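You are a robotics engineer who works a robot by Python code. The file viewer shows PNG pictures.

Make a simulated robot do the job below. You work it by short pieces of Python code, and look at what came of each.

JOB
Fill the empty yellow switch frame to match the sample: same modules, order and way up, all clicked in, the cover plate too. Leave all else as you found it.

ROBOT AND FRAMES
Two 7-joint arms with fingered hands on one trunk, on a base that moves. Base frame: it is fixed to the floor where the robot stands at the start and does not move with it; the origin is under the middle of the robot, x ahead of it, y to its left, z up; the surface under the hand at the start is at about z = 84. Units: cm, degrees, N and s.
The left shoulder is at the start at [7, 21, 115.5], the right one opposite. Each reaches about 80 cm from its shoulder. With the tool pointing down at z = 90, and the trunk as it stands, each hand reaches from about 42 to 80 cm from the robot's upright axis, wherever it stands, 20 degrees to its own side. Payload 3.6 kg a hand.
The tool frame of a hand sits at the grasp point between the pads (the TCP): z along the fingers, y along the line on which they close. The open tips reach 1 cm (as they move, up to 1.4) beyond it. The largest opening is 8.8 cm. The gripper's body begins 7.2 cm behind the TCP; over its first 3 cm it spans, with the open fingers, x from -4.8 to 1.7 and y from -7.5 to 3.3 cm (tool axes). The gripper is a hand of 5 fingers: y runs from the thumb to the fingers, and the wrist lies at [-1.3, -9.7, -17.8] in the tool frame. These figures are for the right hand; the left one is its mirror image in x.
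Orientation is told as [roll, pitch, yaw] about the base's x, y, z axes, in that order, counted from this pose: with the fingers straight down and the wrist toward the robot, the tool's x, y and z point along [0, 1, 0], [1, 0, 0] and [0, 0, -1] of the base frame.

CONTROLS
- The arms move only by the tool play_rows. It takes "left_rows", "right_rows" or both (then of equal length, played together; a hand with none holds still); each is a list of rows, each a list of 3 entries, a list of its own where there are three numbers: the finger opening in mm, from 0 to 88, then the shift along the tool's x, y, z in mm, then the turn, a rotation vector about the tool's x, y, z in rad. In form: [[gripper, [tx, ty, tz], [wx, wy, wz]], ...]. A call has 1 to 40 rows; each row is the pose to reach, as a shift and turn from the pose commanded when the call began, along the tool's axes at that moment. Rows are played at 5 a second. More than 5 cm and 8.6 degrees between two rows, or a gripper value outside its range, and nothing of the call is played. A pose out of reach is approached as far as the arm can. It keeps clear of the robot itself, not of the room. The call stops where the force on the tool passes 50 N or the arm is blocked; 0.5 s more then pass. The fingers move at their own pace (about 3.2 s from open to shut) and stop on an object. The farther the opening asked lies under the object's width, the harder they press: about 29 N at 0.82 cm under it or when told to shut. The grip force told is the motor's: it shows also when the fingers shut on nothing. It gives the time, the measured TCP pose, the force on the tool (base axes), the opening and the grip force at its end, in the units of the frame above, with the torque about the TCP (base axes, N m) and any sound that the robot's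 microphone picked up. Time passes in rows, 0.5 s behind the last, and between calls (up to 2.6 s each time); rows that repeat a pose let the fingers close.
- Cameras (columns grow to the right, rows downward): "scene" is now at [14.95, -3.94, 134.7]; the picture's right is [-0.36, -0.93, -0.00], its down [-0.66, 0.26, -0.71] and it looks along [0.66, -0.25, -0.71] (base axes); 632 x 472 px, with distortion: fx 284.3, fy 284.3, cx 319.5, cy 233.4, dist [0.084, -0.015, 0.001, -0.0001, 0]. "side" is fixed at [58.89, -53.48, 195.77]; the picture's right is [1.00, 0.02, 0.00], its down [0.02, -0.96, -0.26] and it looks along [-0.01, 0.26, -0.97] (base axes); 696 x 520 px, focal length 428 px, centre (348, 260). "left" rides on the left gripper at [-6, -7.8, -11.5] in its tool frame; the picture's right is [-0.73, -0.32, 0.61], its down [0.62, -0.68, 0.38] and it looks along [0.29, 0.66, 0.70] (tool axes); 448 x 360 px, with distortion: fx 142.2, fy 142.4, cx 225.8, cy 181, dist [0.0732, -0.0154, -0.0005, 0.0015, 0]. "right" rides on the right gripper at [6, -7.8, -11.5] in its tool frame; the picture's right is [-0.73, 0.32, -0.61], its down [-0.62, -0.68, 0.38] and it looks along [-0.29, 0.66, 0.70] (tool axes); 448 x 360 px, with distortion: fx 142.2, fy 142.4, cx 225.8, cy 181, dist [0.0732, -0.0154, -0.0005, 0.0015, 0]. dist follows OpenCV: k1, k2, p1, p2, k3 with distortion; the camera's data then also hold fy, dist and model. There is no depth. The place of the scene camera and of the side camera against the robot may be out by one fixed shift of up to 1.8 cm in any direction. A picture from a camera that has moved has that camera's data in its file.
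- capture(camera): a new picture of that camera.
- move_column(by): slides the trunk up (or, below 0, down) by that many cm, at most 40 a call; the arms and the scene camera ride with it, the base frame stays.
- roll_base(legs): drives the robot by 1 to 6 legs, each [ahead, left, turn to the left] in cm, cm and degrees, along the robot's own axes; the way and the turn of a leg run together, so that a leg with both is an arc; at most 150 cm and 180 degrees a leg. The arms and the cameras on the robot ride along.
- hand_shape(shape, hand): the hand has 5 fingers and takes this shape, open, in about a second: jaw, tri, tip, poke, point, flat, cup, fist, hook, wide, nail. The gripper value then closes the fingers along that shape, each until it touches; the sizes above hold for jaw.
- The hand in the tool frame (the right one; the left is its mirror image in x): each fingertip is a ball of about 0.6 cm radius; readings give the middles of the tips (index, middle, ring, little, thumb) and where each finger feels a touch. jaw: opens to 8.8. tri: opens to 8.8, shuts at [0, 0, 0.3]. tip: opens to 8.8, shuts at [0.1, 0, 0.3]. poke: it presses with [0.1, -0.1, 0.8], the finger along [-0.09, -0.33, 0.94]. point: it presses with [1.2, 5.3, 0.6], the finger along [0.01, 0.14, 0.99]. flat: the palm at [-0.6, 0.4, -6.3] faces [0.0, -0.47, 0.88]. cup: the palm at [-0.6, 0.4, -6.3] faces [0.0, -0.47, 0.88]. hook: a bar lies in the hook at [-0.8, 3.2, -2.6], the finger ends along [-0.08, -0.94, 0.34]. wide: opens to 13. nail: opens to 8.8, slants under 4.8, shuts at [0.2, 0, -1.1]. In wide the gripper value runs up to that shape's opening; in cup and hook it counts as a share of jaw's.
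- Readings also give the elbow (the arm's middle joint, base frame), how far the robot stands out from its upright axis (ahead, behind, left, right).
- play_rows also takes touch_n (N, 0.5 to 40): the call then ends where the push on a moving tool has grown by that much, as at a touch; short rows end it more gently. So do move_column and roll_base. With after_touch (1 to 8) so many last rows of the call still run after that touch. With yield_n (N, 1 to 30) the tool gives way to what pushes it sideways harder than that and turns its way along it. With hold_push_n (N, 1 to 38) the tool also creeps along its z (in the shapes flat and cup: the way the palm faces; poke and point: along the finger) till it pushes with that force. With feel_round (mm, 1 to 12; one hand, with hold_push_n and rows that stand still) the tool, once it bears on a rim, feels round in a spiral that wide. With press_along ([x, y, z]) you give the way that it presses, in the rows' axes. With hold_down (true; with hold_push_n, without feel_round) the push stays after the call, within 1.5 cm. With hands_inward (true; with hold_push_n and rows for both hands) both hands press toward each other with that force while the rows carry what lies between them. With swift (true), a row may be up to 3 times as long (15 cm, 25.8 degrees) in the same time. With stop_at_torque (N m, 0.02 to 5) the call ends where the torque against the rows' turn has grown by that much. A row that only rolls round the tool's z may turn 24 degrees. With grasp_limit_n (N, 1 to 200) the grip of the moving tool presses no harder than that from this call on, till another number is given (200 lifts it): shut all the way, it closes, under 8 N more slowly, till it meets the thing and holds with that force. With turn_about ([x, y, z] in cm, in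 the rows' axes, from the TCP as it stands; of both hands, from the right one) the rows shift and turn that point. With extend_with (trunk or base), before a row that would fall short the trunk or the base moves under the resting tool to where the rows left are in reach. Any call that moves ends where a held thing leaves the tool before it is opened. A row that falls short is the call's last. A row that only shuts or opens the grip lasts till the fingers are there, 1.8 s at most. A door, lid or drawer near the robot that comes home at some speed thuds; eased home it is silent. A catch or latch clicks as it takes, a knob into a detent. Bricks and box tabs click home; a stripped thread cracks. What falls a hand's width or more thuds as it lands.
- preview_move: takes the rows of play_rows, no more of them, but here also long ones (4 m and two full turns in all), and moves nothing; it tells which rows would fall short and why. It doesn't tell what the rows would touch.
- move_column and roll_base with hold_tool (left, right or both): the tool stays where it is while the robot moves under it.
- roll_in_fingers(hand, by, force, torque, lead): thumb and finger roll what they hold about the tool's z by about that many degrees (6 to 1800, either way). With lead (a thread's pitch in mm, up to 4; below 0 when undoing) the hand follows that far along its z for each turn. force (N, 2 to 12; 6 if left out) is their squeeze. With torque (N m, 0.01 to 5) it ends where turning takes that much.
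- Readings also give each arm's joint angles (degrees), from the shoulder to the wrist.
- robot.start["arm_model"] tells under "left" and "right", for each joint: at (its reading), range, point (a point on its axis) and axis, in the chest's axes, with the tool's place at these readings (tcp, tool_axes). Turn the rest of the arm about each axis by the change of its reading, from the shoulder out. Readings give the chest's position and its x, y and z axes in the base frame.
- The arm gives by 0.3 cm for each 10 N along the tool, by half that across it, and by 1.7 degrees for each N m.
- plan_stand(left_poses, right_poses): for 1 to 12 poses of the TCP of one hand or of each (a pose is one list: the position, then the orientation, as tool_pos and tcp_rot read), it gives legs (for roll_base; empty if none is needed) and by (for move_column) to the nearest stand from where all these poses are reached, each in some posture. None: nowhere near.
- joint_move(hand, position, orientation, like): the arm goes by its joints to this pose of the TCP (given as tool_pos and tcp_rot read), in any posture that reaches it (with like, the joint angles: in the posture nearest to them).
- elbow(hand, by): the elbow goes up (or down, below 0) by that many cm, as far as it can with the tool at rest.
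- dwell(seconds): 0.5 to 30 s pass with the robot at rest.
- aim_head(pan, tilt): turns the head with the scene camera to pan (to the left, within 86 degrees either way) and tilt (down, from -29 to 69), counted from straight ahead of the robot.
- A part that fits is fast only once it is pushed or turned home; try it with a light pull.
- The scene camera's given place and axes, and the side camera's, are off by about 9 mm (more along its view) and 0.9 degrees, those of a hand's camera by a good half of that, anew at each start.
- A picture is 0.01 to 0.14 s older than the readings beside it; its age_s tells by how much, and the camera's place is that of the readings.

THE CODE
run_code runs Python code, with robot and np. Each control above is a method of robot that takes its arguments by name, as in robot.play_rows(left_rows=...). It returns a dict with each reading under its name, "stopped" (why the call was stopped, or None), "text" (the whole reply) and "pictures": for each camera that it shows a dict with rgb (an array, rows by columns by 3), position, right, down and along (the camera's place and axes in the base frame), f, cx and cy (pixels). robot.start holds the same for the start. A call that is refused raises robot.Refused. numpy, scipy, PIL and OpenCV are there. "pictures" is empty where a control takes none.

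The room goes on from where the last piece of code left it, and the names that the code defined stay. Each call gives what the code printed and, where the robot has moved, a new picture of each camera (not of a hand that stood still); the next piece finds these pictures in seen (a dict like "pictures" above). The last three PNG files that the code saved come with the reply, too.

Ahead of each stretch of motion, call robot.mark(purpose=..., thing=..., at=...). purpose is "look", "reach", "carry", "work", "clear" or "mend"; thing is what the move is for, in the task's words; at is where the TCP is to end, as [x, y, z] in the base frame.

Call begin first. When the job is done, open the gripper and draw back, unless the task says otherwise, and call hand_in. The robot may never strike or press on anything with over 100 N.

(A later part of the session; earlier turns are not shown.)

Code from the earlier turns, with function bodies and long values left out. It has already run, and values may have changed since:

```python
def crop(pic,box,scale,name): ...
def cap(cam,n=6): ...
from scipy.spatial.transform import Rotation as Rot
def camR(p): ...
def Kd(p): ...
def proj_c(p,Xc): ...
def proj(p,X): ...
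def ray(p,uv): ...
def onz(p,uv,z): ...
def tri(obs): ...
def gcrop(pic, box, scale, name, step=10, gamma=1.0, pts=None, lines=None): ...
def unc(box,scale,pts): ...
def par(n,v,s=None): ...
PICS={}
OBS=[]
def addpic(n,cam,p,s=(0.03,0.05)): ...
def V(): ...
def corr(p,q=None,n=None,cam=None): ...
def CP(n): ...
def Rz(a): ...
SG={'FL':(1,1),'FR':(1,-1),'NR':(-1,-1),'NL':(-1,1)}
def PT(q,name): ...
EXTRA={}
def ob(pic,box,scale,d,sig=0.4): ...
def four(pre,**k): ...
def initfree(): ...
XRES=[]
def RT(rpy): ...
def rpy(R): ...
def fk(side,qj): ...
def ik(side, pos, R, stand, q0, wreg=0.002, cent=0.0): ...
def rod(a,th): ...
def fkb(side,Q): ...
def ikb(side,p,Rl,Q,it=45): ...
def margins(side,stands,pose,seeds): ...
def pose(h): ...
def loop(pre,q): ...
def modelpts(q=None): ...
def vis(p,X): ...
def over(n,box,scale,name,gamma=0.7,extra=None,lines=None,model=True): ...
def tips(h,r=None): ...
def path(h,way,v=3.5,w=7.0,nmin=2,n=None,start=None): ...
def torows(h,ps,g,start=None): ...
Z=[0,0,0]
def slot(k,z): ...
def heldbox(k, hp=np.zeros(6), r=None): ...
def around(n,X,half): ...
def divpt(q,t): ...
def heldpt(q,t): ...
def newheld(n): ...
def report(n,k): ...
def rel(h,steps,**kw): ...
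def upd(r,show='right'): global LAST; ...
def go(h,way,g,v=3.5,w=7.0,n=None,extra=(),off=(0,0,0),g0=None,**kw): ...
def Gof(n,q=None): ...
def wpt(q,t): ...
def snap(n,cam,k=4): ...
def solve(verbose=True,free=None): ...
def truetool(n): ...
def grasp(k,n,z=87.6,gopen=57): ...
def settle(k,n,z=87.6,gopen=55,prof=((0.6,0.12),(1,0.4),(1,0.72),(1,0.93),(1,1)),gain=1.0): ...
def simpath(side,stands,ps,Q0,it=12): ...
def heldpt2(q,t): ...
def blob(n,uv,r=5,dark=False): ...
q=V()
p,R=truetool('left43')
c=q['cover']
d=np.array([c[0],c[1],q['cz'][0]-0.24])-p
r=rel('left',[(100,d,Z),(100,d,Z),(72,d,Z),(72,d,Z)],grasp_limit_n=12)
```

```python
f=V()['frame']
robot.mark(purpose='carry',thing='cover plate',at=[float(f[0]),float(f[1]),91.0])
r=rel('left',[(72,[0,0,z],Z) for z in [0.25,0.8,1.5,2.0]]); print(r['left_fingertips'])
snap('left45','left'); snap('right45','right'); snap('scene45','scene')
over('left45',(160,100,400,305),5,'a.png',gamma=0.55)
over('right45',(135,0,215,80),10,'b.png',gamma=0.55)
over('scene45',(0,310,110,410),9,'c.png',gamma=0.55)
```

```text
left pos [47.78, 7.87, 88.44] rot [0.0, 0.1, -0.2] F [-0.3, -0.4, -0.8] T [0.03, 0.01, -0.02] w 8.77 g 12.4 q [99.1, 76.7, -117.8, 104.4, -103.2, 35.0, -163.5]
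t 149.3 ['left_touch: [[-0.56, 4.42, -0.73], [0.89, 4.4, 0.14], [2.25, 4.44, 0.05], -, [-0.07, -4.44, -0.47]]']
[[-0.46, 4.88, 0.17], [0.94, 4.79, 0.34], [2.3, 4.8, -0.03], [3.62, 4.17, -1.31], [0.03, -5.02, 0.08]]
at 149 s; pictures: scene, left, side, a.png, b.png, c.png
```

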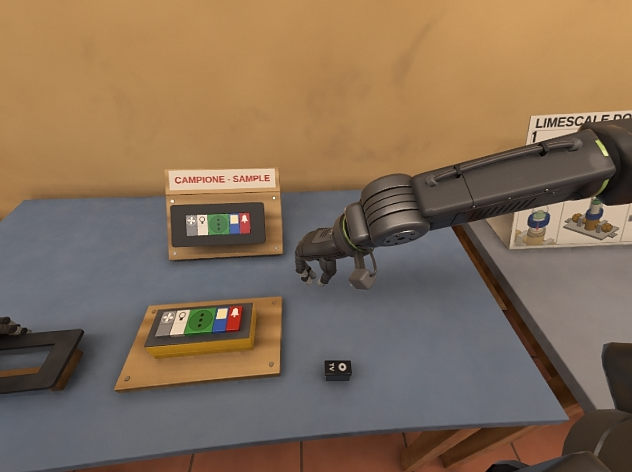

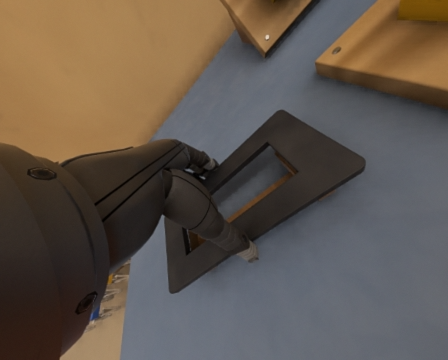

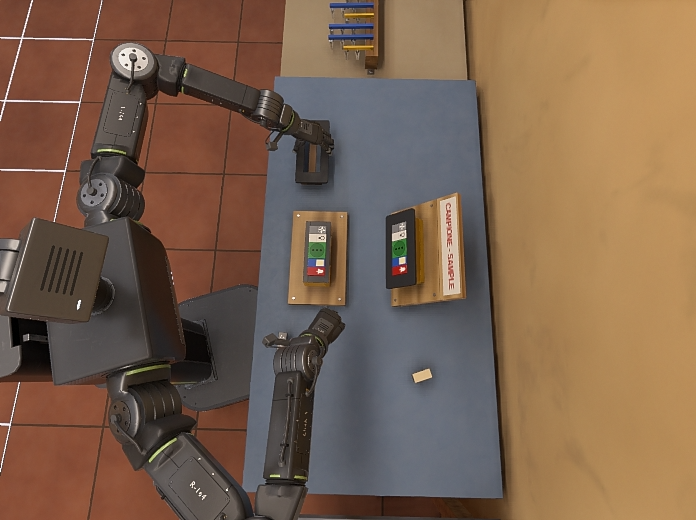

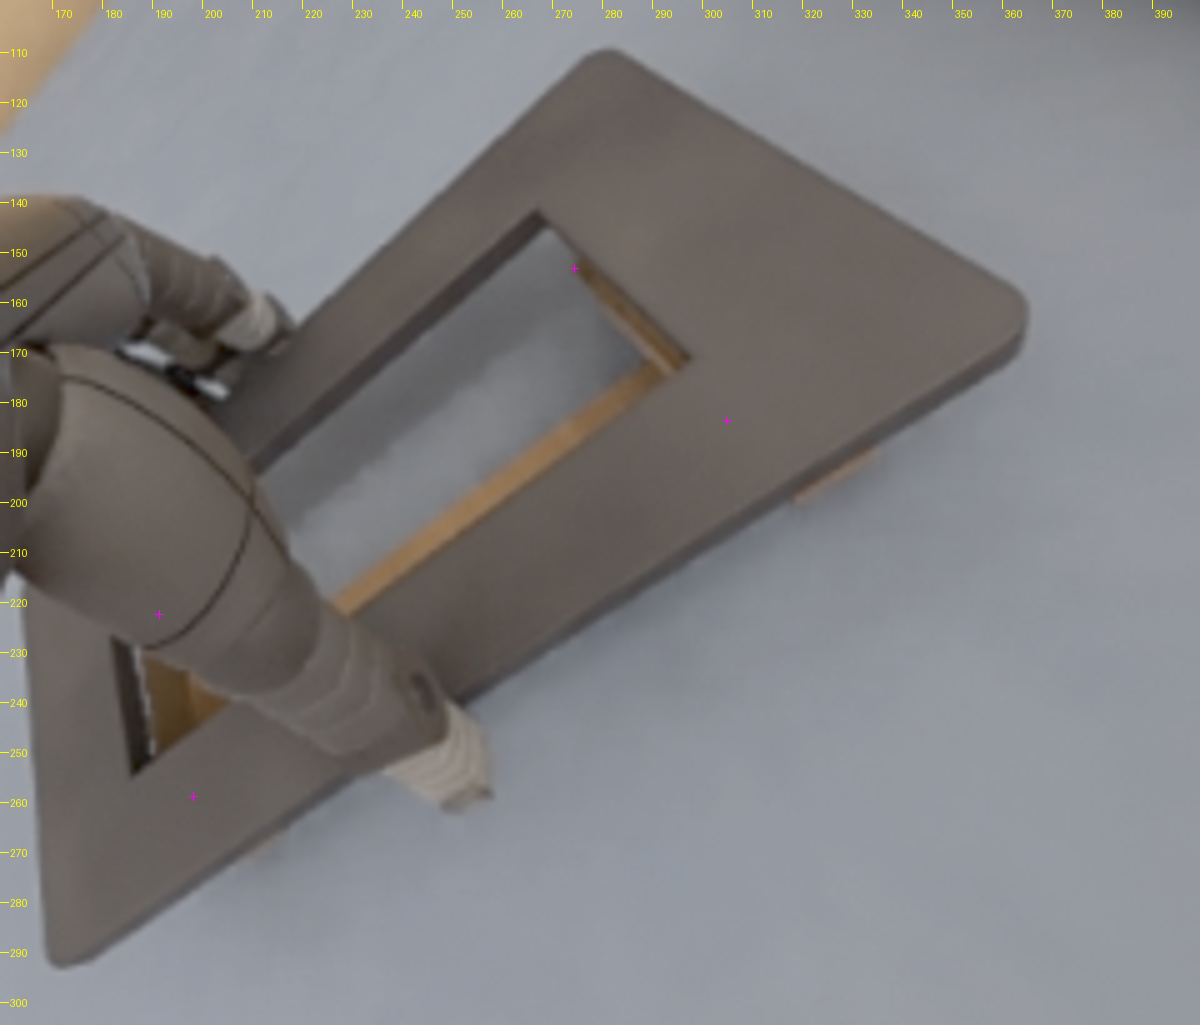

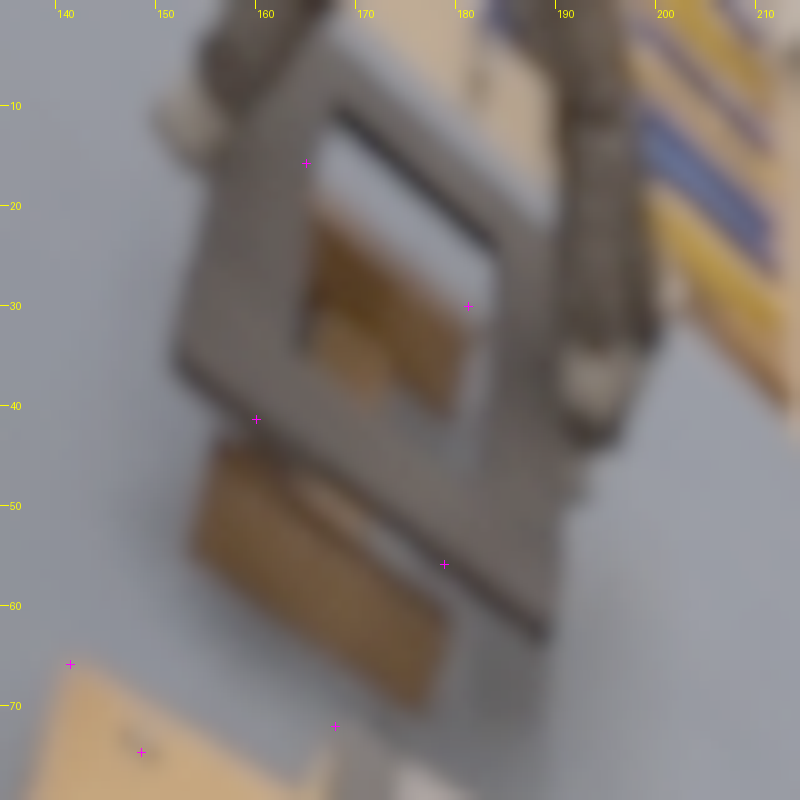

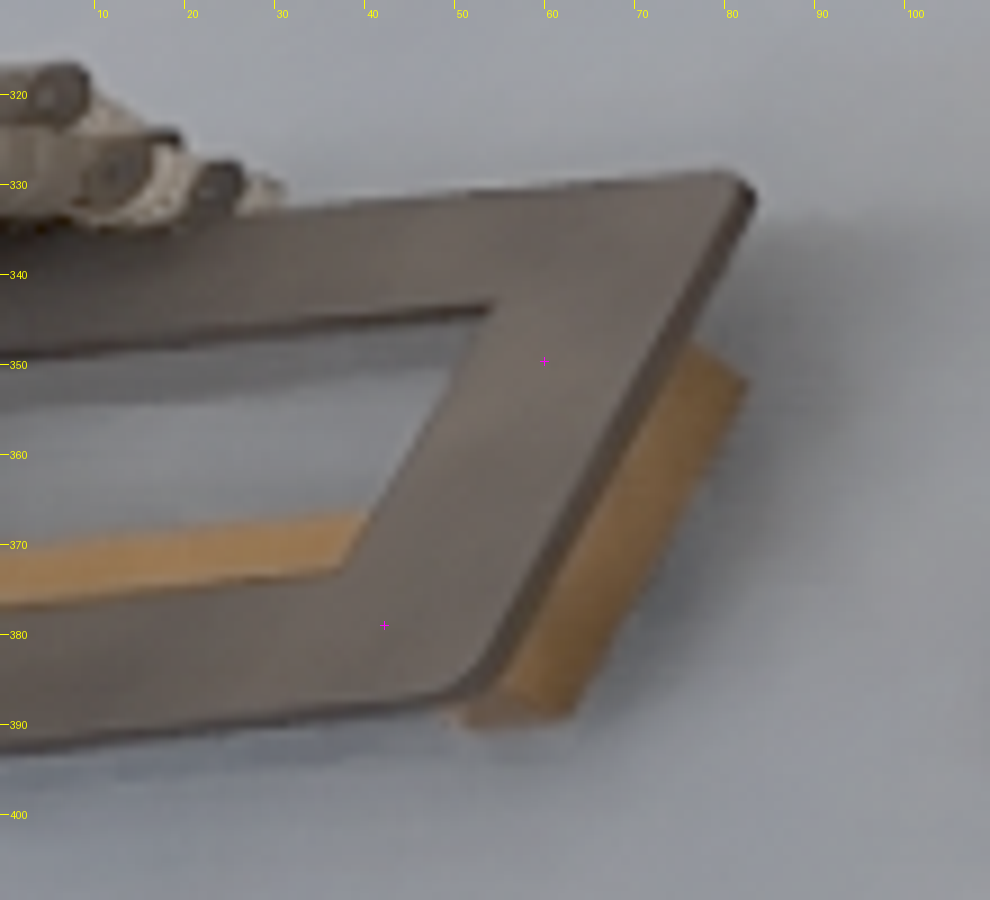

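```python
p0,_=pose('left'); tg=np.array([f[0]-0.05,f[1],92.4])
r=go('left',[(p0+[0.3,-4,4.5],[0,0,f[2]]),(tg+[-0.3,4,1.5],[0,0,f[2]]),(tg,[0,0,f[2]])],72,v=2.8)
if r:
    snap('left46','left'); snap('right46','right'); snap('scene46','scene'); snap('side46','side')
    p,R=pose('left'); q=V(); E=np.array([p+R@[s[1]*q['cin'][1],s[0]*q['cin'][0],-0.33] for s in SG.values()])
    over('left46',(160,100,400,320),5,'a.png',gamma=0.55,extra=E)
    over('right46',(140,50,230,175),10,'b.png',gamma=0.55,extra=E)
    over('scene46',(110,275,290,395),7,'c.png',gamma=0.55,extra=E)
```

```text
left pos [50.3, -22.02, 92.5] rot [0.1, -0.3, -0.1] F [0.9, 0.1, -0.3] T [-0.04, 0.03, 0.01] w 8.78 g 11.9 q [98.5, 40.3, -110.6, 129.3, -133.6, 66.0, -95.4]
t 153.3 ['left_touch: [[-0.5, 4.44, -0.7], [0.96, 4.4, 0.09], [2.32, 4.42, -0.01], -, [0.0, -4.49, -0.47]]']
at 153 s; pictures: scene, left, side, a.png, b.png, c.png
```

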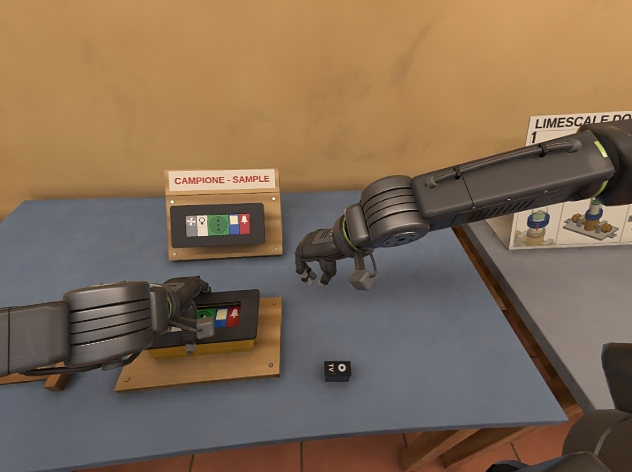

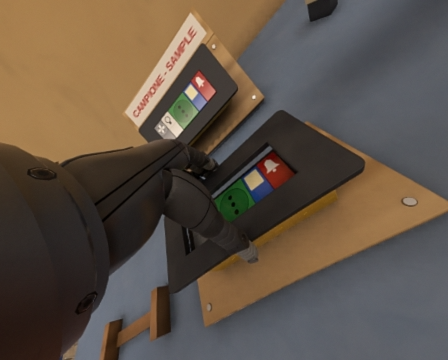

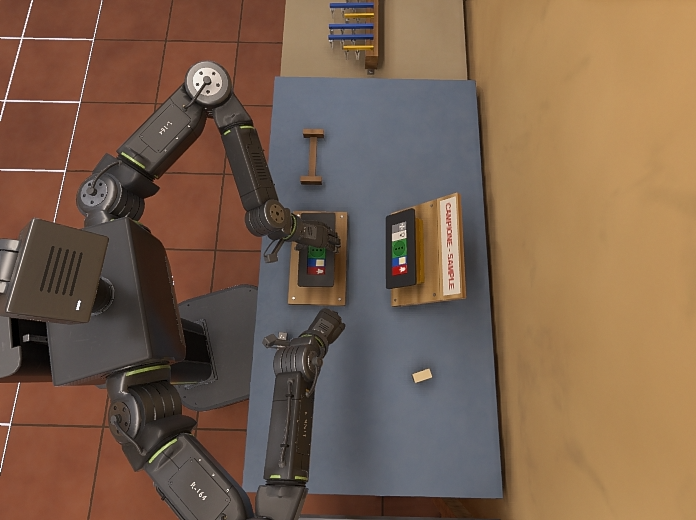

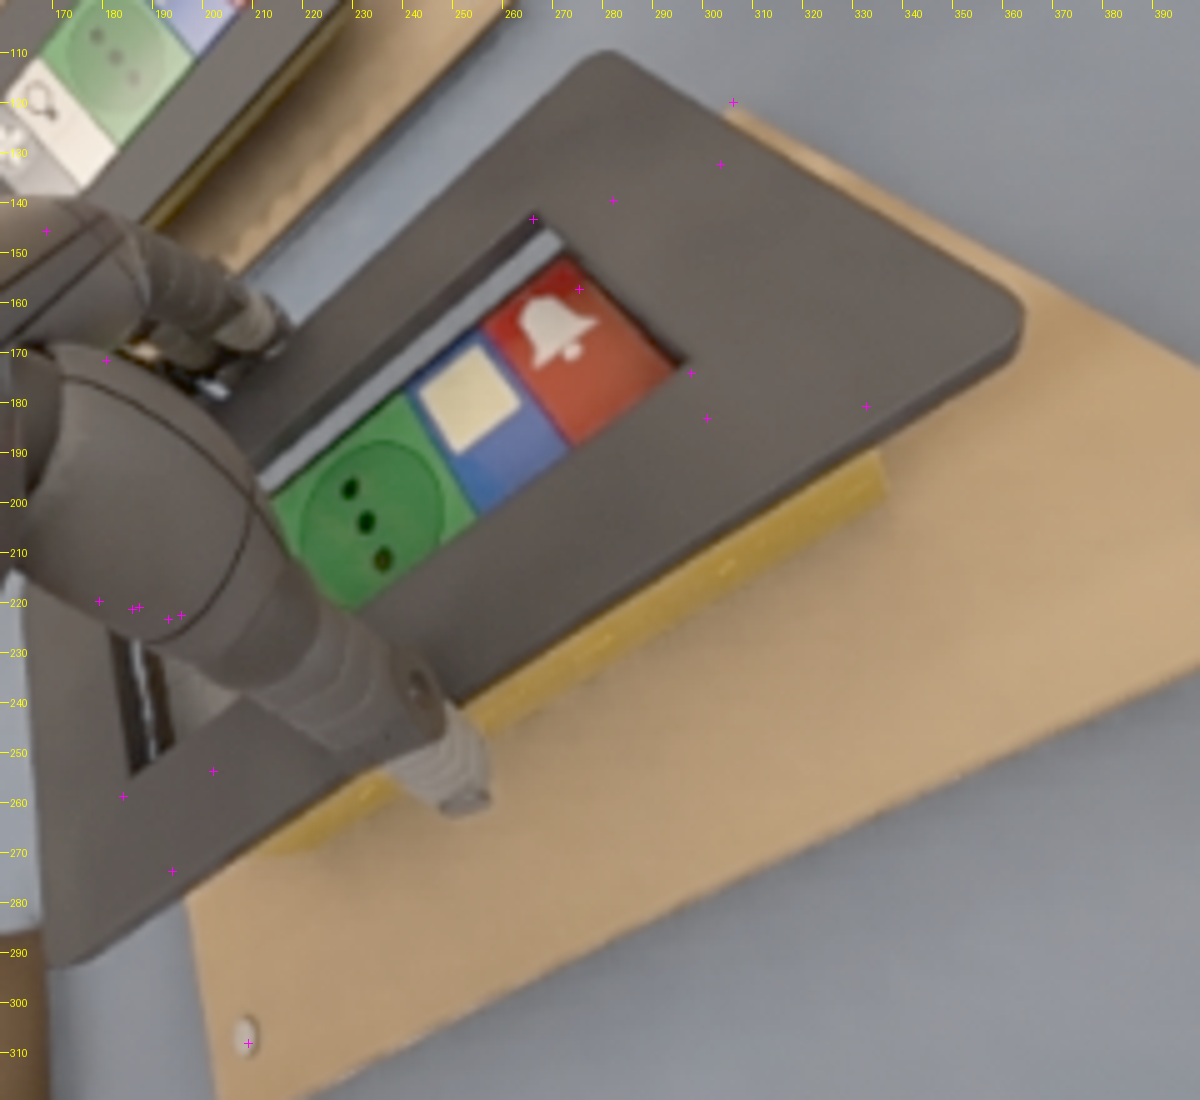

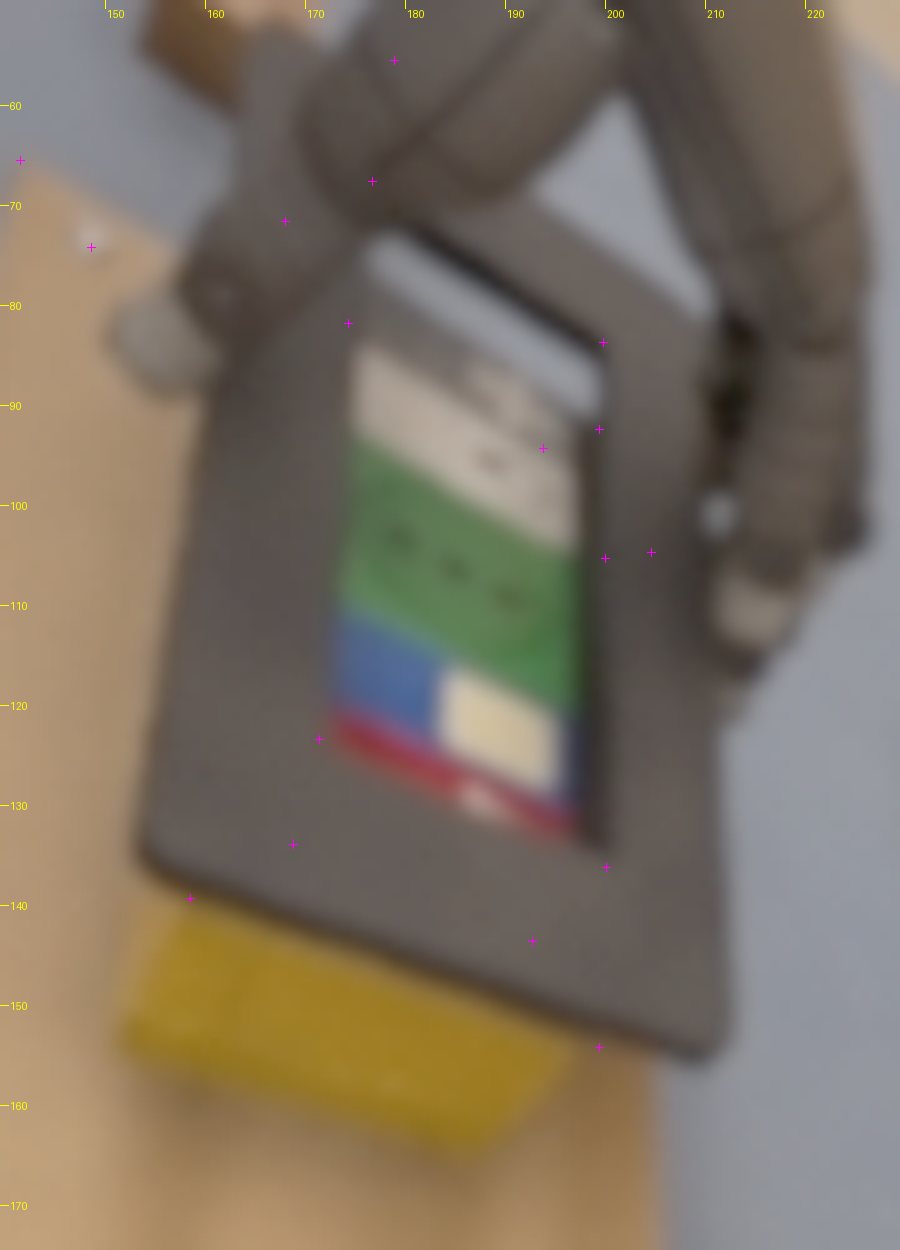

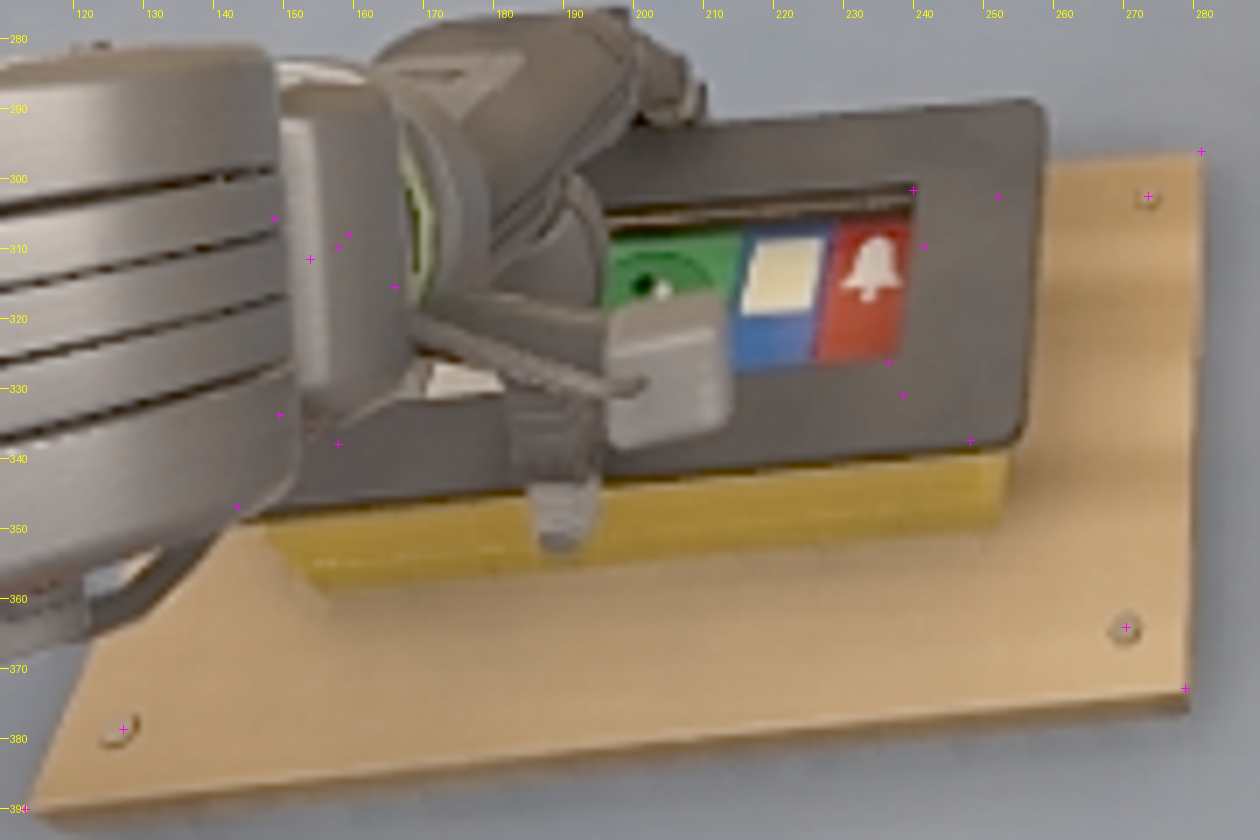

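```python
par('cout',[4.5,9.7],0.1)
def cpose(q,n):
    if n=='rest': return np.array([q['cover'][0],q['cover'][1],q['cz'][0]]),Rz(q['cover'][2])
    h=q['c_'+n]; return h[:3],Rot.from_euler('xyz',h[3:],degrees=True).as_matrix()
def cpt(q,t):
    o,R=cpose(q,t[1]); s=SG[t[3]]; d=q['cout' if t[2].startswith('out') else 'cin']
    return o+R@[s[0]*d[0],s[1]*d[1],-q['ct'][0] if t[2].endswith('b') else 0]
EXTRA['c']=cpt
from scipy.ndimage import map_coordinates
EDG=[]
def edge(n,a,b,ts,rad=2.5,sig=0.5):
    q=V(); p=CP(n); A,B=PT(q,a),PT(q,b); img=PICS[n]['f32']; out=[]
    for t in ts:
        uv=proj(p,np.array([A+(B-A)*t,A+(B-A)*(t+0.01)])); d=uv[1]-uv[0]; nn=np.array([-d[1],d[0]])/np.linalg.norm(d)
        s=np.arange(-rad,rad+.01,0.1); X=uv[0]+s[:,None]*nn
        prof=np.stack([map_coordinates(img[...,k],[X[:,1],X[:,0]],order=1) for k in range(3)],1)
        g=np.linalg.norm(np.diff(prof,axis=0),axis=1); g=np.clip(g-0.3*g.max(),0,None)
        out.append(uv[0]+nn*((s[1:]-0.05)*g).sum()/g.sum())
    out=np.array(out); rays=np.array([p['R'].T@ray(p,u) for u in out]); EDG.append((n,a,b,rays,sig,out)); return out
def edgeres(q):
    R=[]
    for n,a,b,rays,sig,_ in EDG:
        p=corr(PICS[n],q,n); N=np.cross(PT(q,a)-p['position'],PT(q,b)-p['position']); N/=np.linalg.norm(N)
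        R.append(rays@(p['R'].T@N)*p['f']/sig)
    return np.concatenate(R) if R else np.zeros(0)
XRES[:]=[edgeres]
p,R=pose('left'); par('c_46',np.r_[p+[0.1,0,0.33],0,0,-0.1],[0.4,0.4,0.4,2,2,2])
ob('left46',(160,100),5,{'c:46:in:FR':(537,210),'c:46:in:NR':(692,360),'c:46:in:NL':(129,779),'c:46:inb:NL':(153,759),'h:greenin:top:C':(366,521),'h:redin:top:FL':(481,325),'h:greenin:top:FR':(405,388),'screw:NL':(245,1036)},0.4)
OBS.append(('left46','screw:NR',blob('left46',(409,201),9),0.6))
ob('scene46',(110,275),7,{'c:46:in:FR':(916,183),'c:46:in:NR':(897,358),**four('screw',FR=(1147,197),NR=(1125,628),NL=(119,730)),**four('board',FR=(1203,151),NR=(1189,690),NL=(26,812))},0.4)
ob('right46',(140,50),10,{'c:46:in:FL':(606,343),'c:46:in:FR':(612,860),'c:46:in:NR':(326,735),'screw:NL':(92,238),'board:NL':(22,155),'h:greenin:top:C':(455,568)},0.7)
solve(False)
for n,k in [('left43','rest'),('left46','46')]:
    edge(n,f'c:{k}:out:FR',f'c:{k}:out:FL',np.linspace(0.08,0.36,5)); edge(n,f'c:{k}:out:FR',f'c:{k}:out:NR',np.linspace(0.15,0.85,6) if k=='rest' else [0.15,0.25,0.33,0.75,0.85])
    edge(n,f'c:{k}:out:NL',f'c:{k}:out:FL',np.linspace(0.15,0.7,5)); edge(n,f'c:{k}:outb:NR',f'c:{k}:outb:NL',[0.07,0.12,0.2,0.3,0.4,0.75,0.82,0.9])
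edge('scene46','c:46:out:FR','c:46:out:FL',np.linspace(0.08,0.33,4)); edge('scene46','c:46:outb:NR','c:46:outb:NL',[0.08,0.2,0.35,0.62,0.72,0.8],rad=1.8)
solve(False); q=V()
def creport(k):
    q=V(); h=q['c_'+k]; print('cover top - frame top',np.round(h[:3]-slot('green',q['ftop'][0]),2),'rot',np.round(h[3:]-[0,0,q['frame'][2]],2),'cout',q['cout'],q['cin'],q['ct'],'edge rms',np.sqrt(np.mean(edgeres(q)**2)))
creport('46'); print(truetool('left46')[0]); report('greenin','green'); report('redin','red')
```

```text
cover top - frame top [ 0.05 -0.08  2.4 ] rot [ 0.21 -1.41  0.27] cout [4.52309491 9.67321109] [2.25922336 6.62634727] [0.63180413] edge rms 0.2979867822479355
[ 50.19819061 -22.01087187  92.59413072]
bottom - slot [ 0.03 -0.03 -2.67] top - slot [ 0.04 -0.03  0.96] rot [-0.04  0.23 -0.69] top-tcp [-2.68 19.76 -5.74]
bottom - slot [ 0.03 -0.   -2.7 ] top - slot [ 0.05 -0.01  0.93] rot [ 0.05  0.28 -0.08] top-tcp [-2.69 14.25 -5.78]
at 153 s; pictures: none, as the robot has not moved
```

```python
W=[-0.2,1.3,-0.3]; c=np.array([-0.03,0.06,0])
r=rel('left',[(72,c+[0,0,-z],W) for z in [0.15,0.35,0.55,0.75,0.95,1.15,1.35,1.55,1.75,1.9]],touch_n=4)
snap('left47','left'); snap('right47','right'); snap('scene47','scene')
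over('left47',(160,100,400,320),5,'a.png',gamma=0.55,model=False)
over('right47',(140,50,230,175),10,'b.png',gamma=0.55,model=False)
over('scene47',(110,275,290,395),7,'c.png',gamma=0.55,model=False)
```

```text
left pos [50.52, -21.88, 91.82] rot [-0.3, 1.0, -0.6] F [-0.5, 0.4, 0.8] T [0.01, 0.02, 0.0] w 8.78 g 11.4 q [97.9, 40.3, -110.9, 128.1, -132.5, 64.7, -97.0]
t 155.0 ['left_touch: [[-0.53, 4.43, -0.67], [0.9, 4.4, 0.15], [2.22, 4.35, -0.06], -, [0.03, -4.5, -0.42]]', "stopped in row 6 (left hand): the force on the tool changed by as much as was asked; the commanded pose now lies on the row's line, as far along as the tool got"]
at 155 s; pictures: scene, left, side, a.png, b.png, c.png
```

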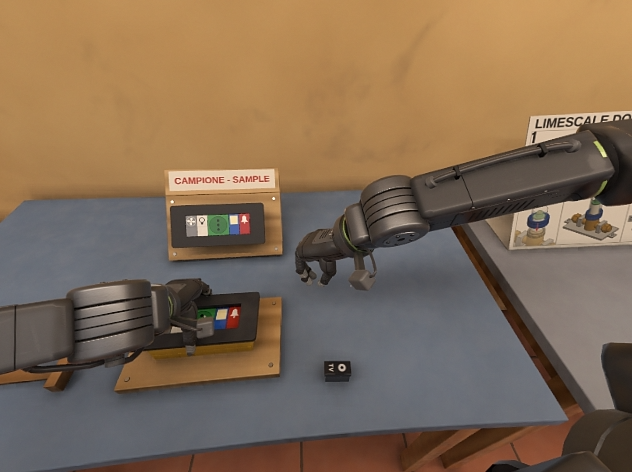

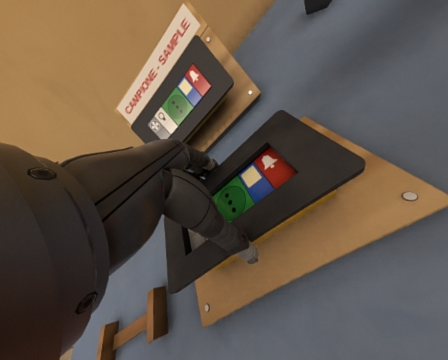

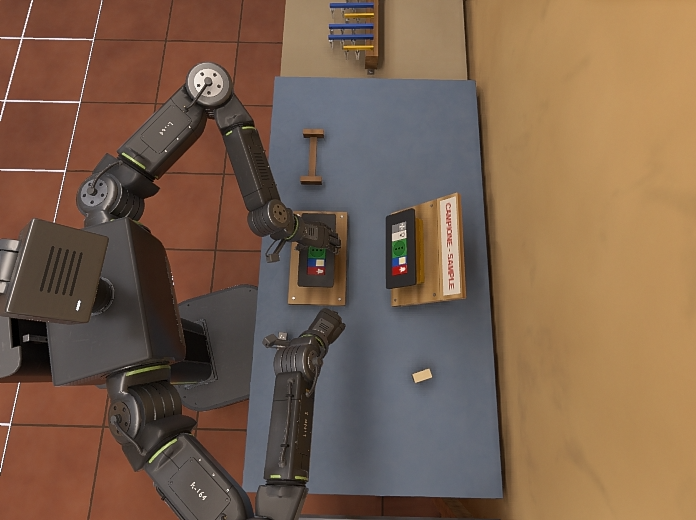

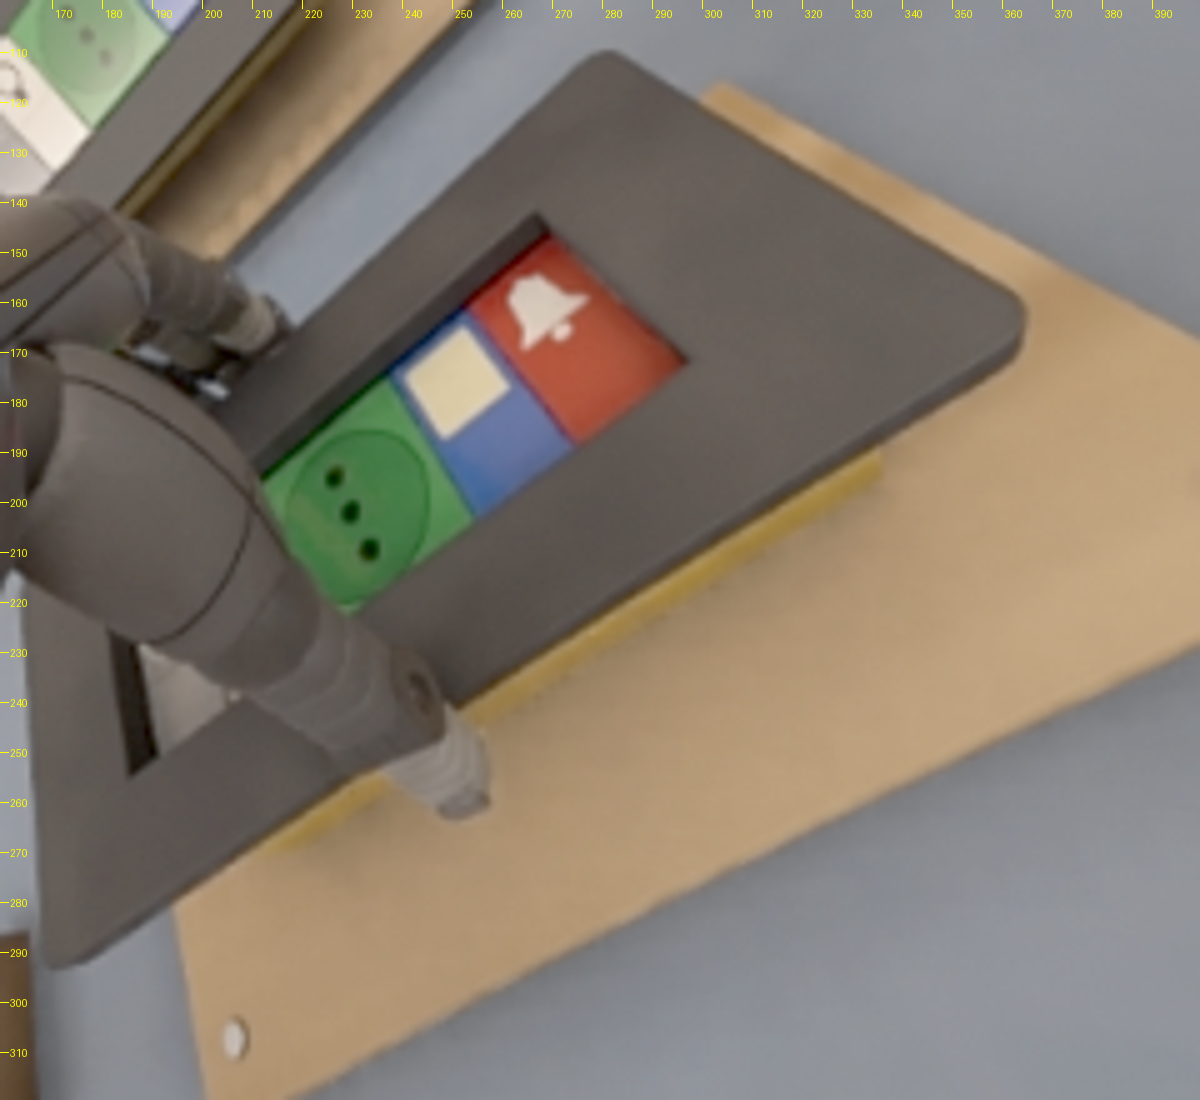

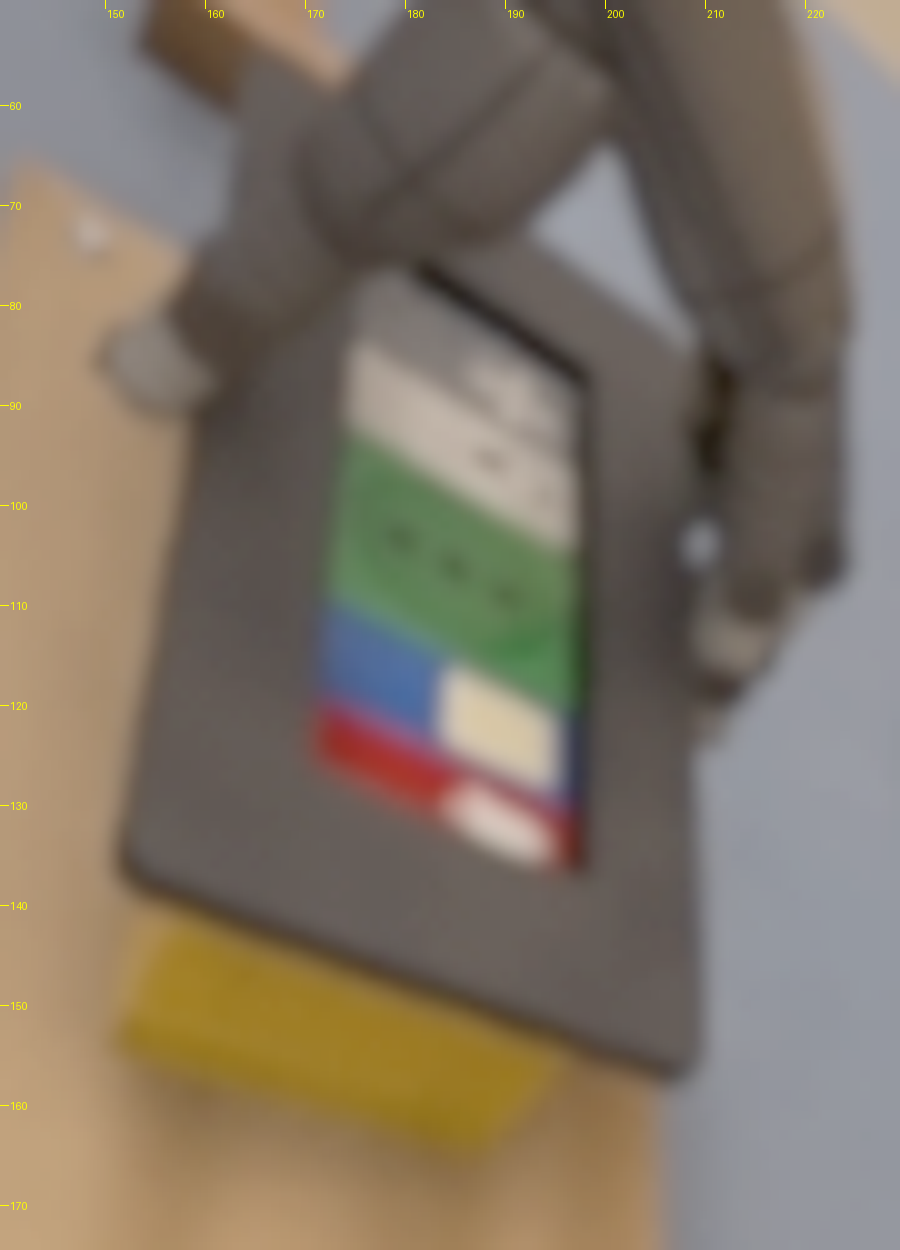

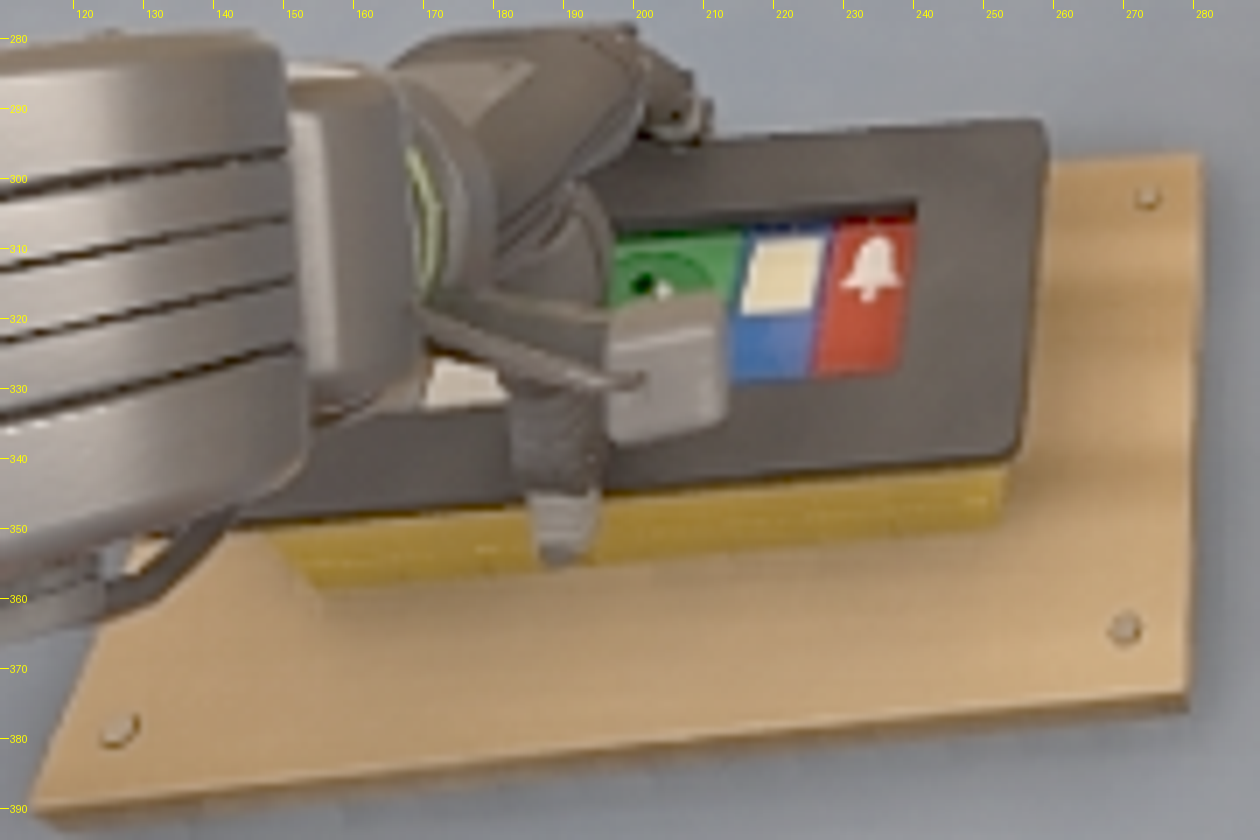

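```python
par('c_47',V()['c_46']+[-0.03,0.06,-0.7,-0.2,1.3,-0.3],[0.3,0.3,0.3,0.5,0.5,0.5])
ob('left47',(160,100),5,{'c:47:in:FR':(537,210),'c:47:in:NR':(692,360),'c:47:in:NL':(129,779),'h:greenin:top:C':(351,511),'h:redin:top:FL':(467,308),'h:greenin:top:FR':(389,372),'screw:NL':(235,1038),'board:FR':(722,80)},0.4)
OBS.append(('left47','screw:NR',blob('left47',(409,196),9),0.6))
ob('scene47',(110,275),7,{'c:47:in:FR':(920,199),'c:47:in:NR':(897,371),**four('screw',FR=(1147,197),NR=(1125,628),NL=(119,728)),**four('board',FR=(1202,151),NR=(1188,689),NL=(26,810))},0.4)
ob('right47',(140,50),10,{'c:47:in:FL':(595,372),'c:47:in:FR':(591,880),'c:47:in:NR':(310,755),'screw:NL':(92,234),'board:NL':(20,150),'h:greenin:top:C':(454,566)},0.7)
solve(False)
n,k='left47','47'
edge(n,f'c:{k}:out:FR',f'c:{k}:out:FL',np.linspace(0.08,0.36,5)); edge(n,f'c:{k}:out:FR',f'c:{k}:out:NR',[0.15,0.25,0.33,0.65,0.75,0.85])
edge(n,f'c:{k}:out:NL',f'c:{k}:out:FL',np.linspace(0.15,0.7,5)); edge(n,f'c:{k}:outb:NR',f'c:{k}:outb:NL',[0.07,0.12,0.2,0.3,0.4,0.75,0.82,0.9])
edge('scene47','c:47:out:FR','c:47:out:FL',np.linspace(0.08,0.33,4)); edge('scene47','c:47:outb:NR','c:47:outb:NL',[0.08,0.2,0.35,0.62,0.72,0.8],rad=1.8)
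solve(False); creport('47'); creport('46'); report('greenin','green'); report('redin','red'); print(V()['face'])
over('left47',(225,132,305,212),13,'a.png',gamma=0.5,model=False)
over('left47',(172,210,222,265),16,'b.png',gamma=0.45,model=False)
```

```text
cover top - frame top [0.06 0.01 1.74] rot [ 0.22 -0.05 -0.19] cout [4.51535549 9.66029092] [2.25765494 6.62511779] [0.6333505] edge rms 0.26217430455919094
cover top - frame top [ 0.04 -0.08  2.41] rot [ 0.18 -1.43  0.27] cout [4.51535549 9.66029092] [2.25765494 6.62511779] [0.6333505] edge rms 0.26217430455919094
bottom - slot [ 0.03 -0.04 -2.65] top - slot [ 0.03 -0.03  0.98] rot [-0.22  0.06 -0.84] top-tcp [-2.7  19.76 -5.71]
bottom - slot [ 0.03 -0.   -2.7 ] top - slot [ 0.04 -0.    0.93] rot [-0.02  0.3   0.02] top-tcp [-2.71 14.26 -5.77]
[2.19613056 1.08553366]
at 155 s; pictures: a.png, b.png
```

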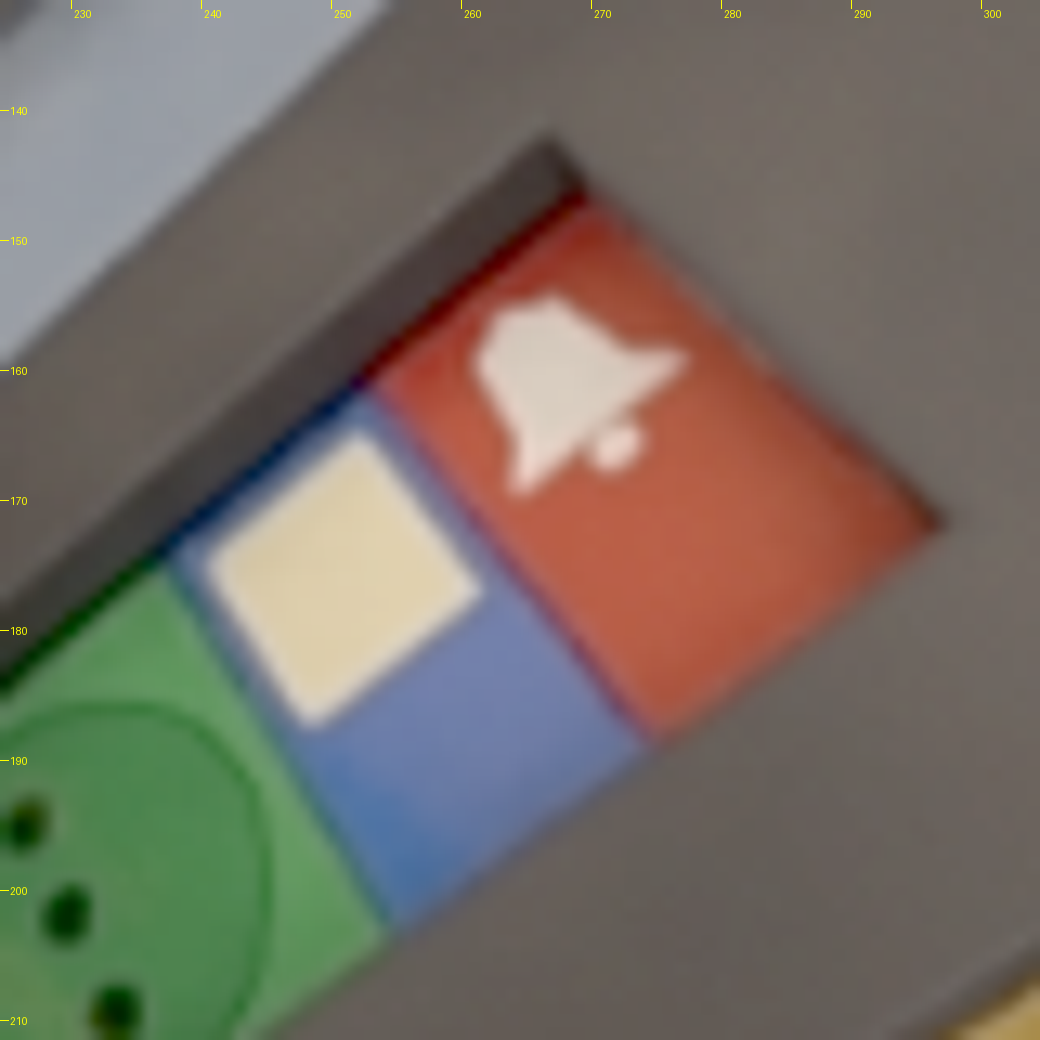

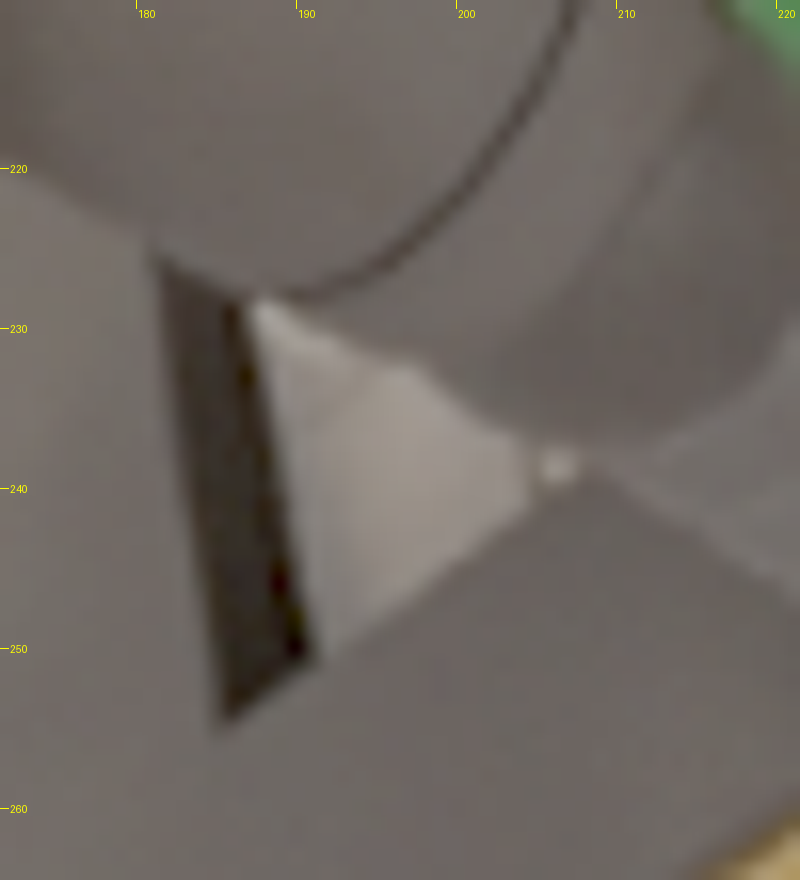

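```python
f=V()['frame']
robot.mark(purpose='work',thing='cover plate',at=[float(f[0]),float(f[1]),91.0])
r=rel('left',[(72,[0,0,-z],Z) for z in [0.15,0.3,0.4,0.4]],grasp_limit_n=20)
snap('left48','left'); snap('scene48','scene')
over('left48',(160,100,400,320),5,'a.png',gamma=0.55,model=False)
```

```text
left pos [50.37, -21.95, 91.35] rot [-0.3, 1.0, -0.7] F [-1.1, 0.2, -0.3] T [-0.01, 0.01, -0.05] w 8.74 g 20.0 q [97.3, 40.3, -111.1, 128.0, -133.4, 64.5, -96.8]
t 156.0 ['left_touch: [[-0.64, 4.41, -0.57], [0.86, 4.43, 0.11], [2.26, 4.41, 0.02], -, [-0.12, -4.48, -0.41]]']
at 156 s; pictures: scene, left, side, a.png
```

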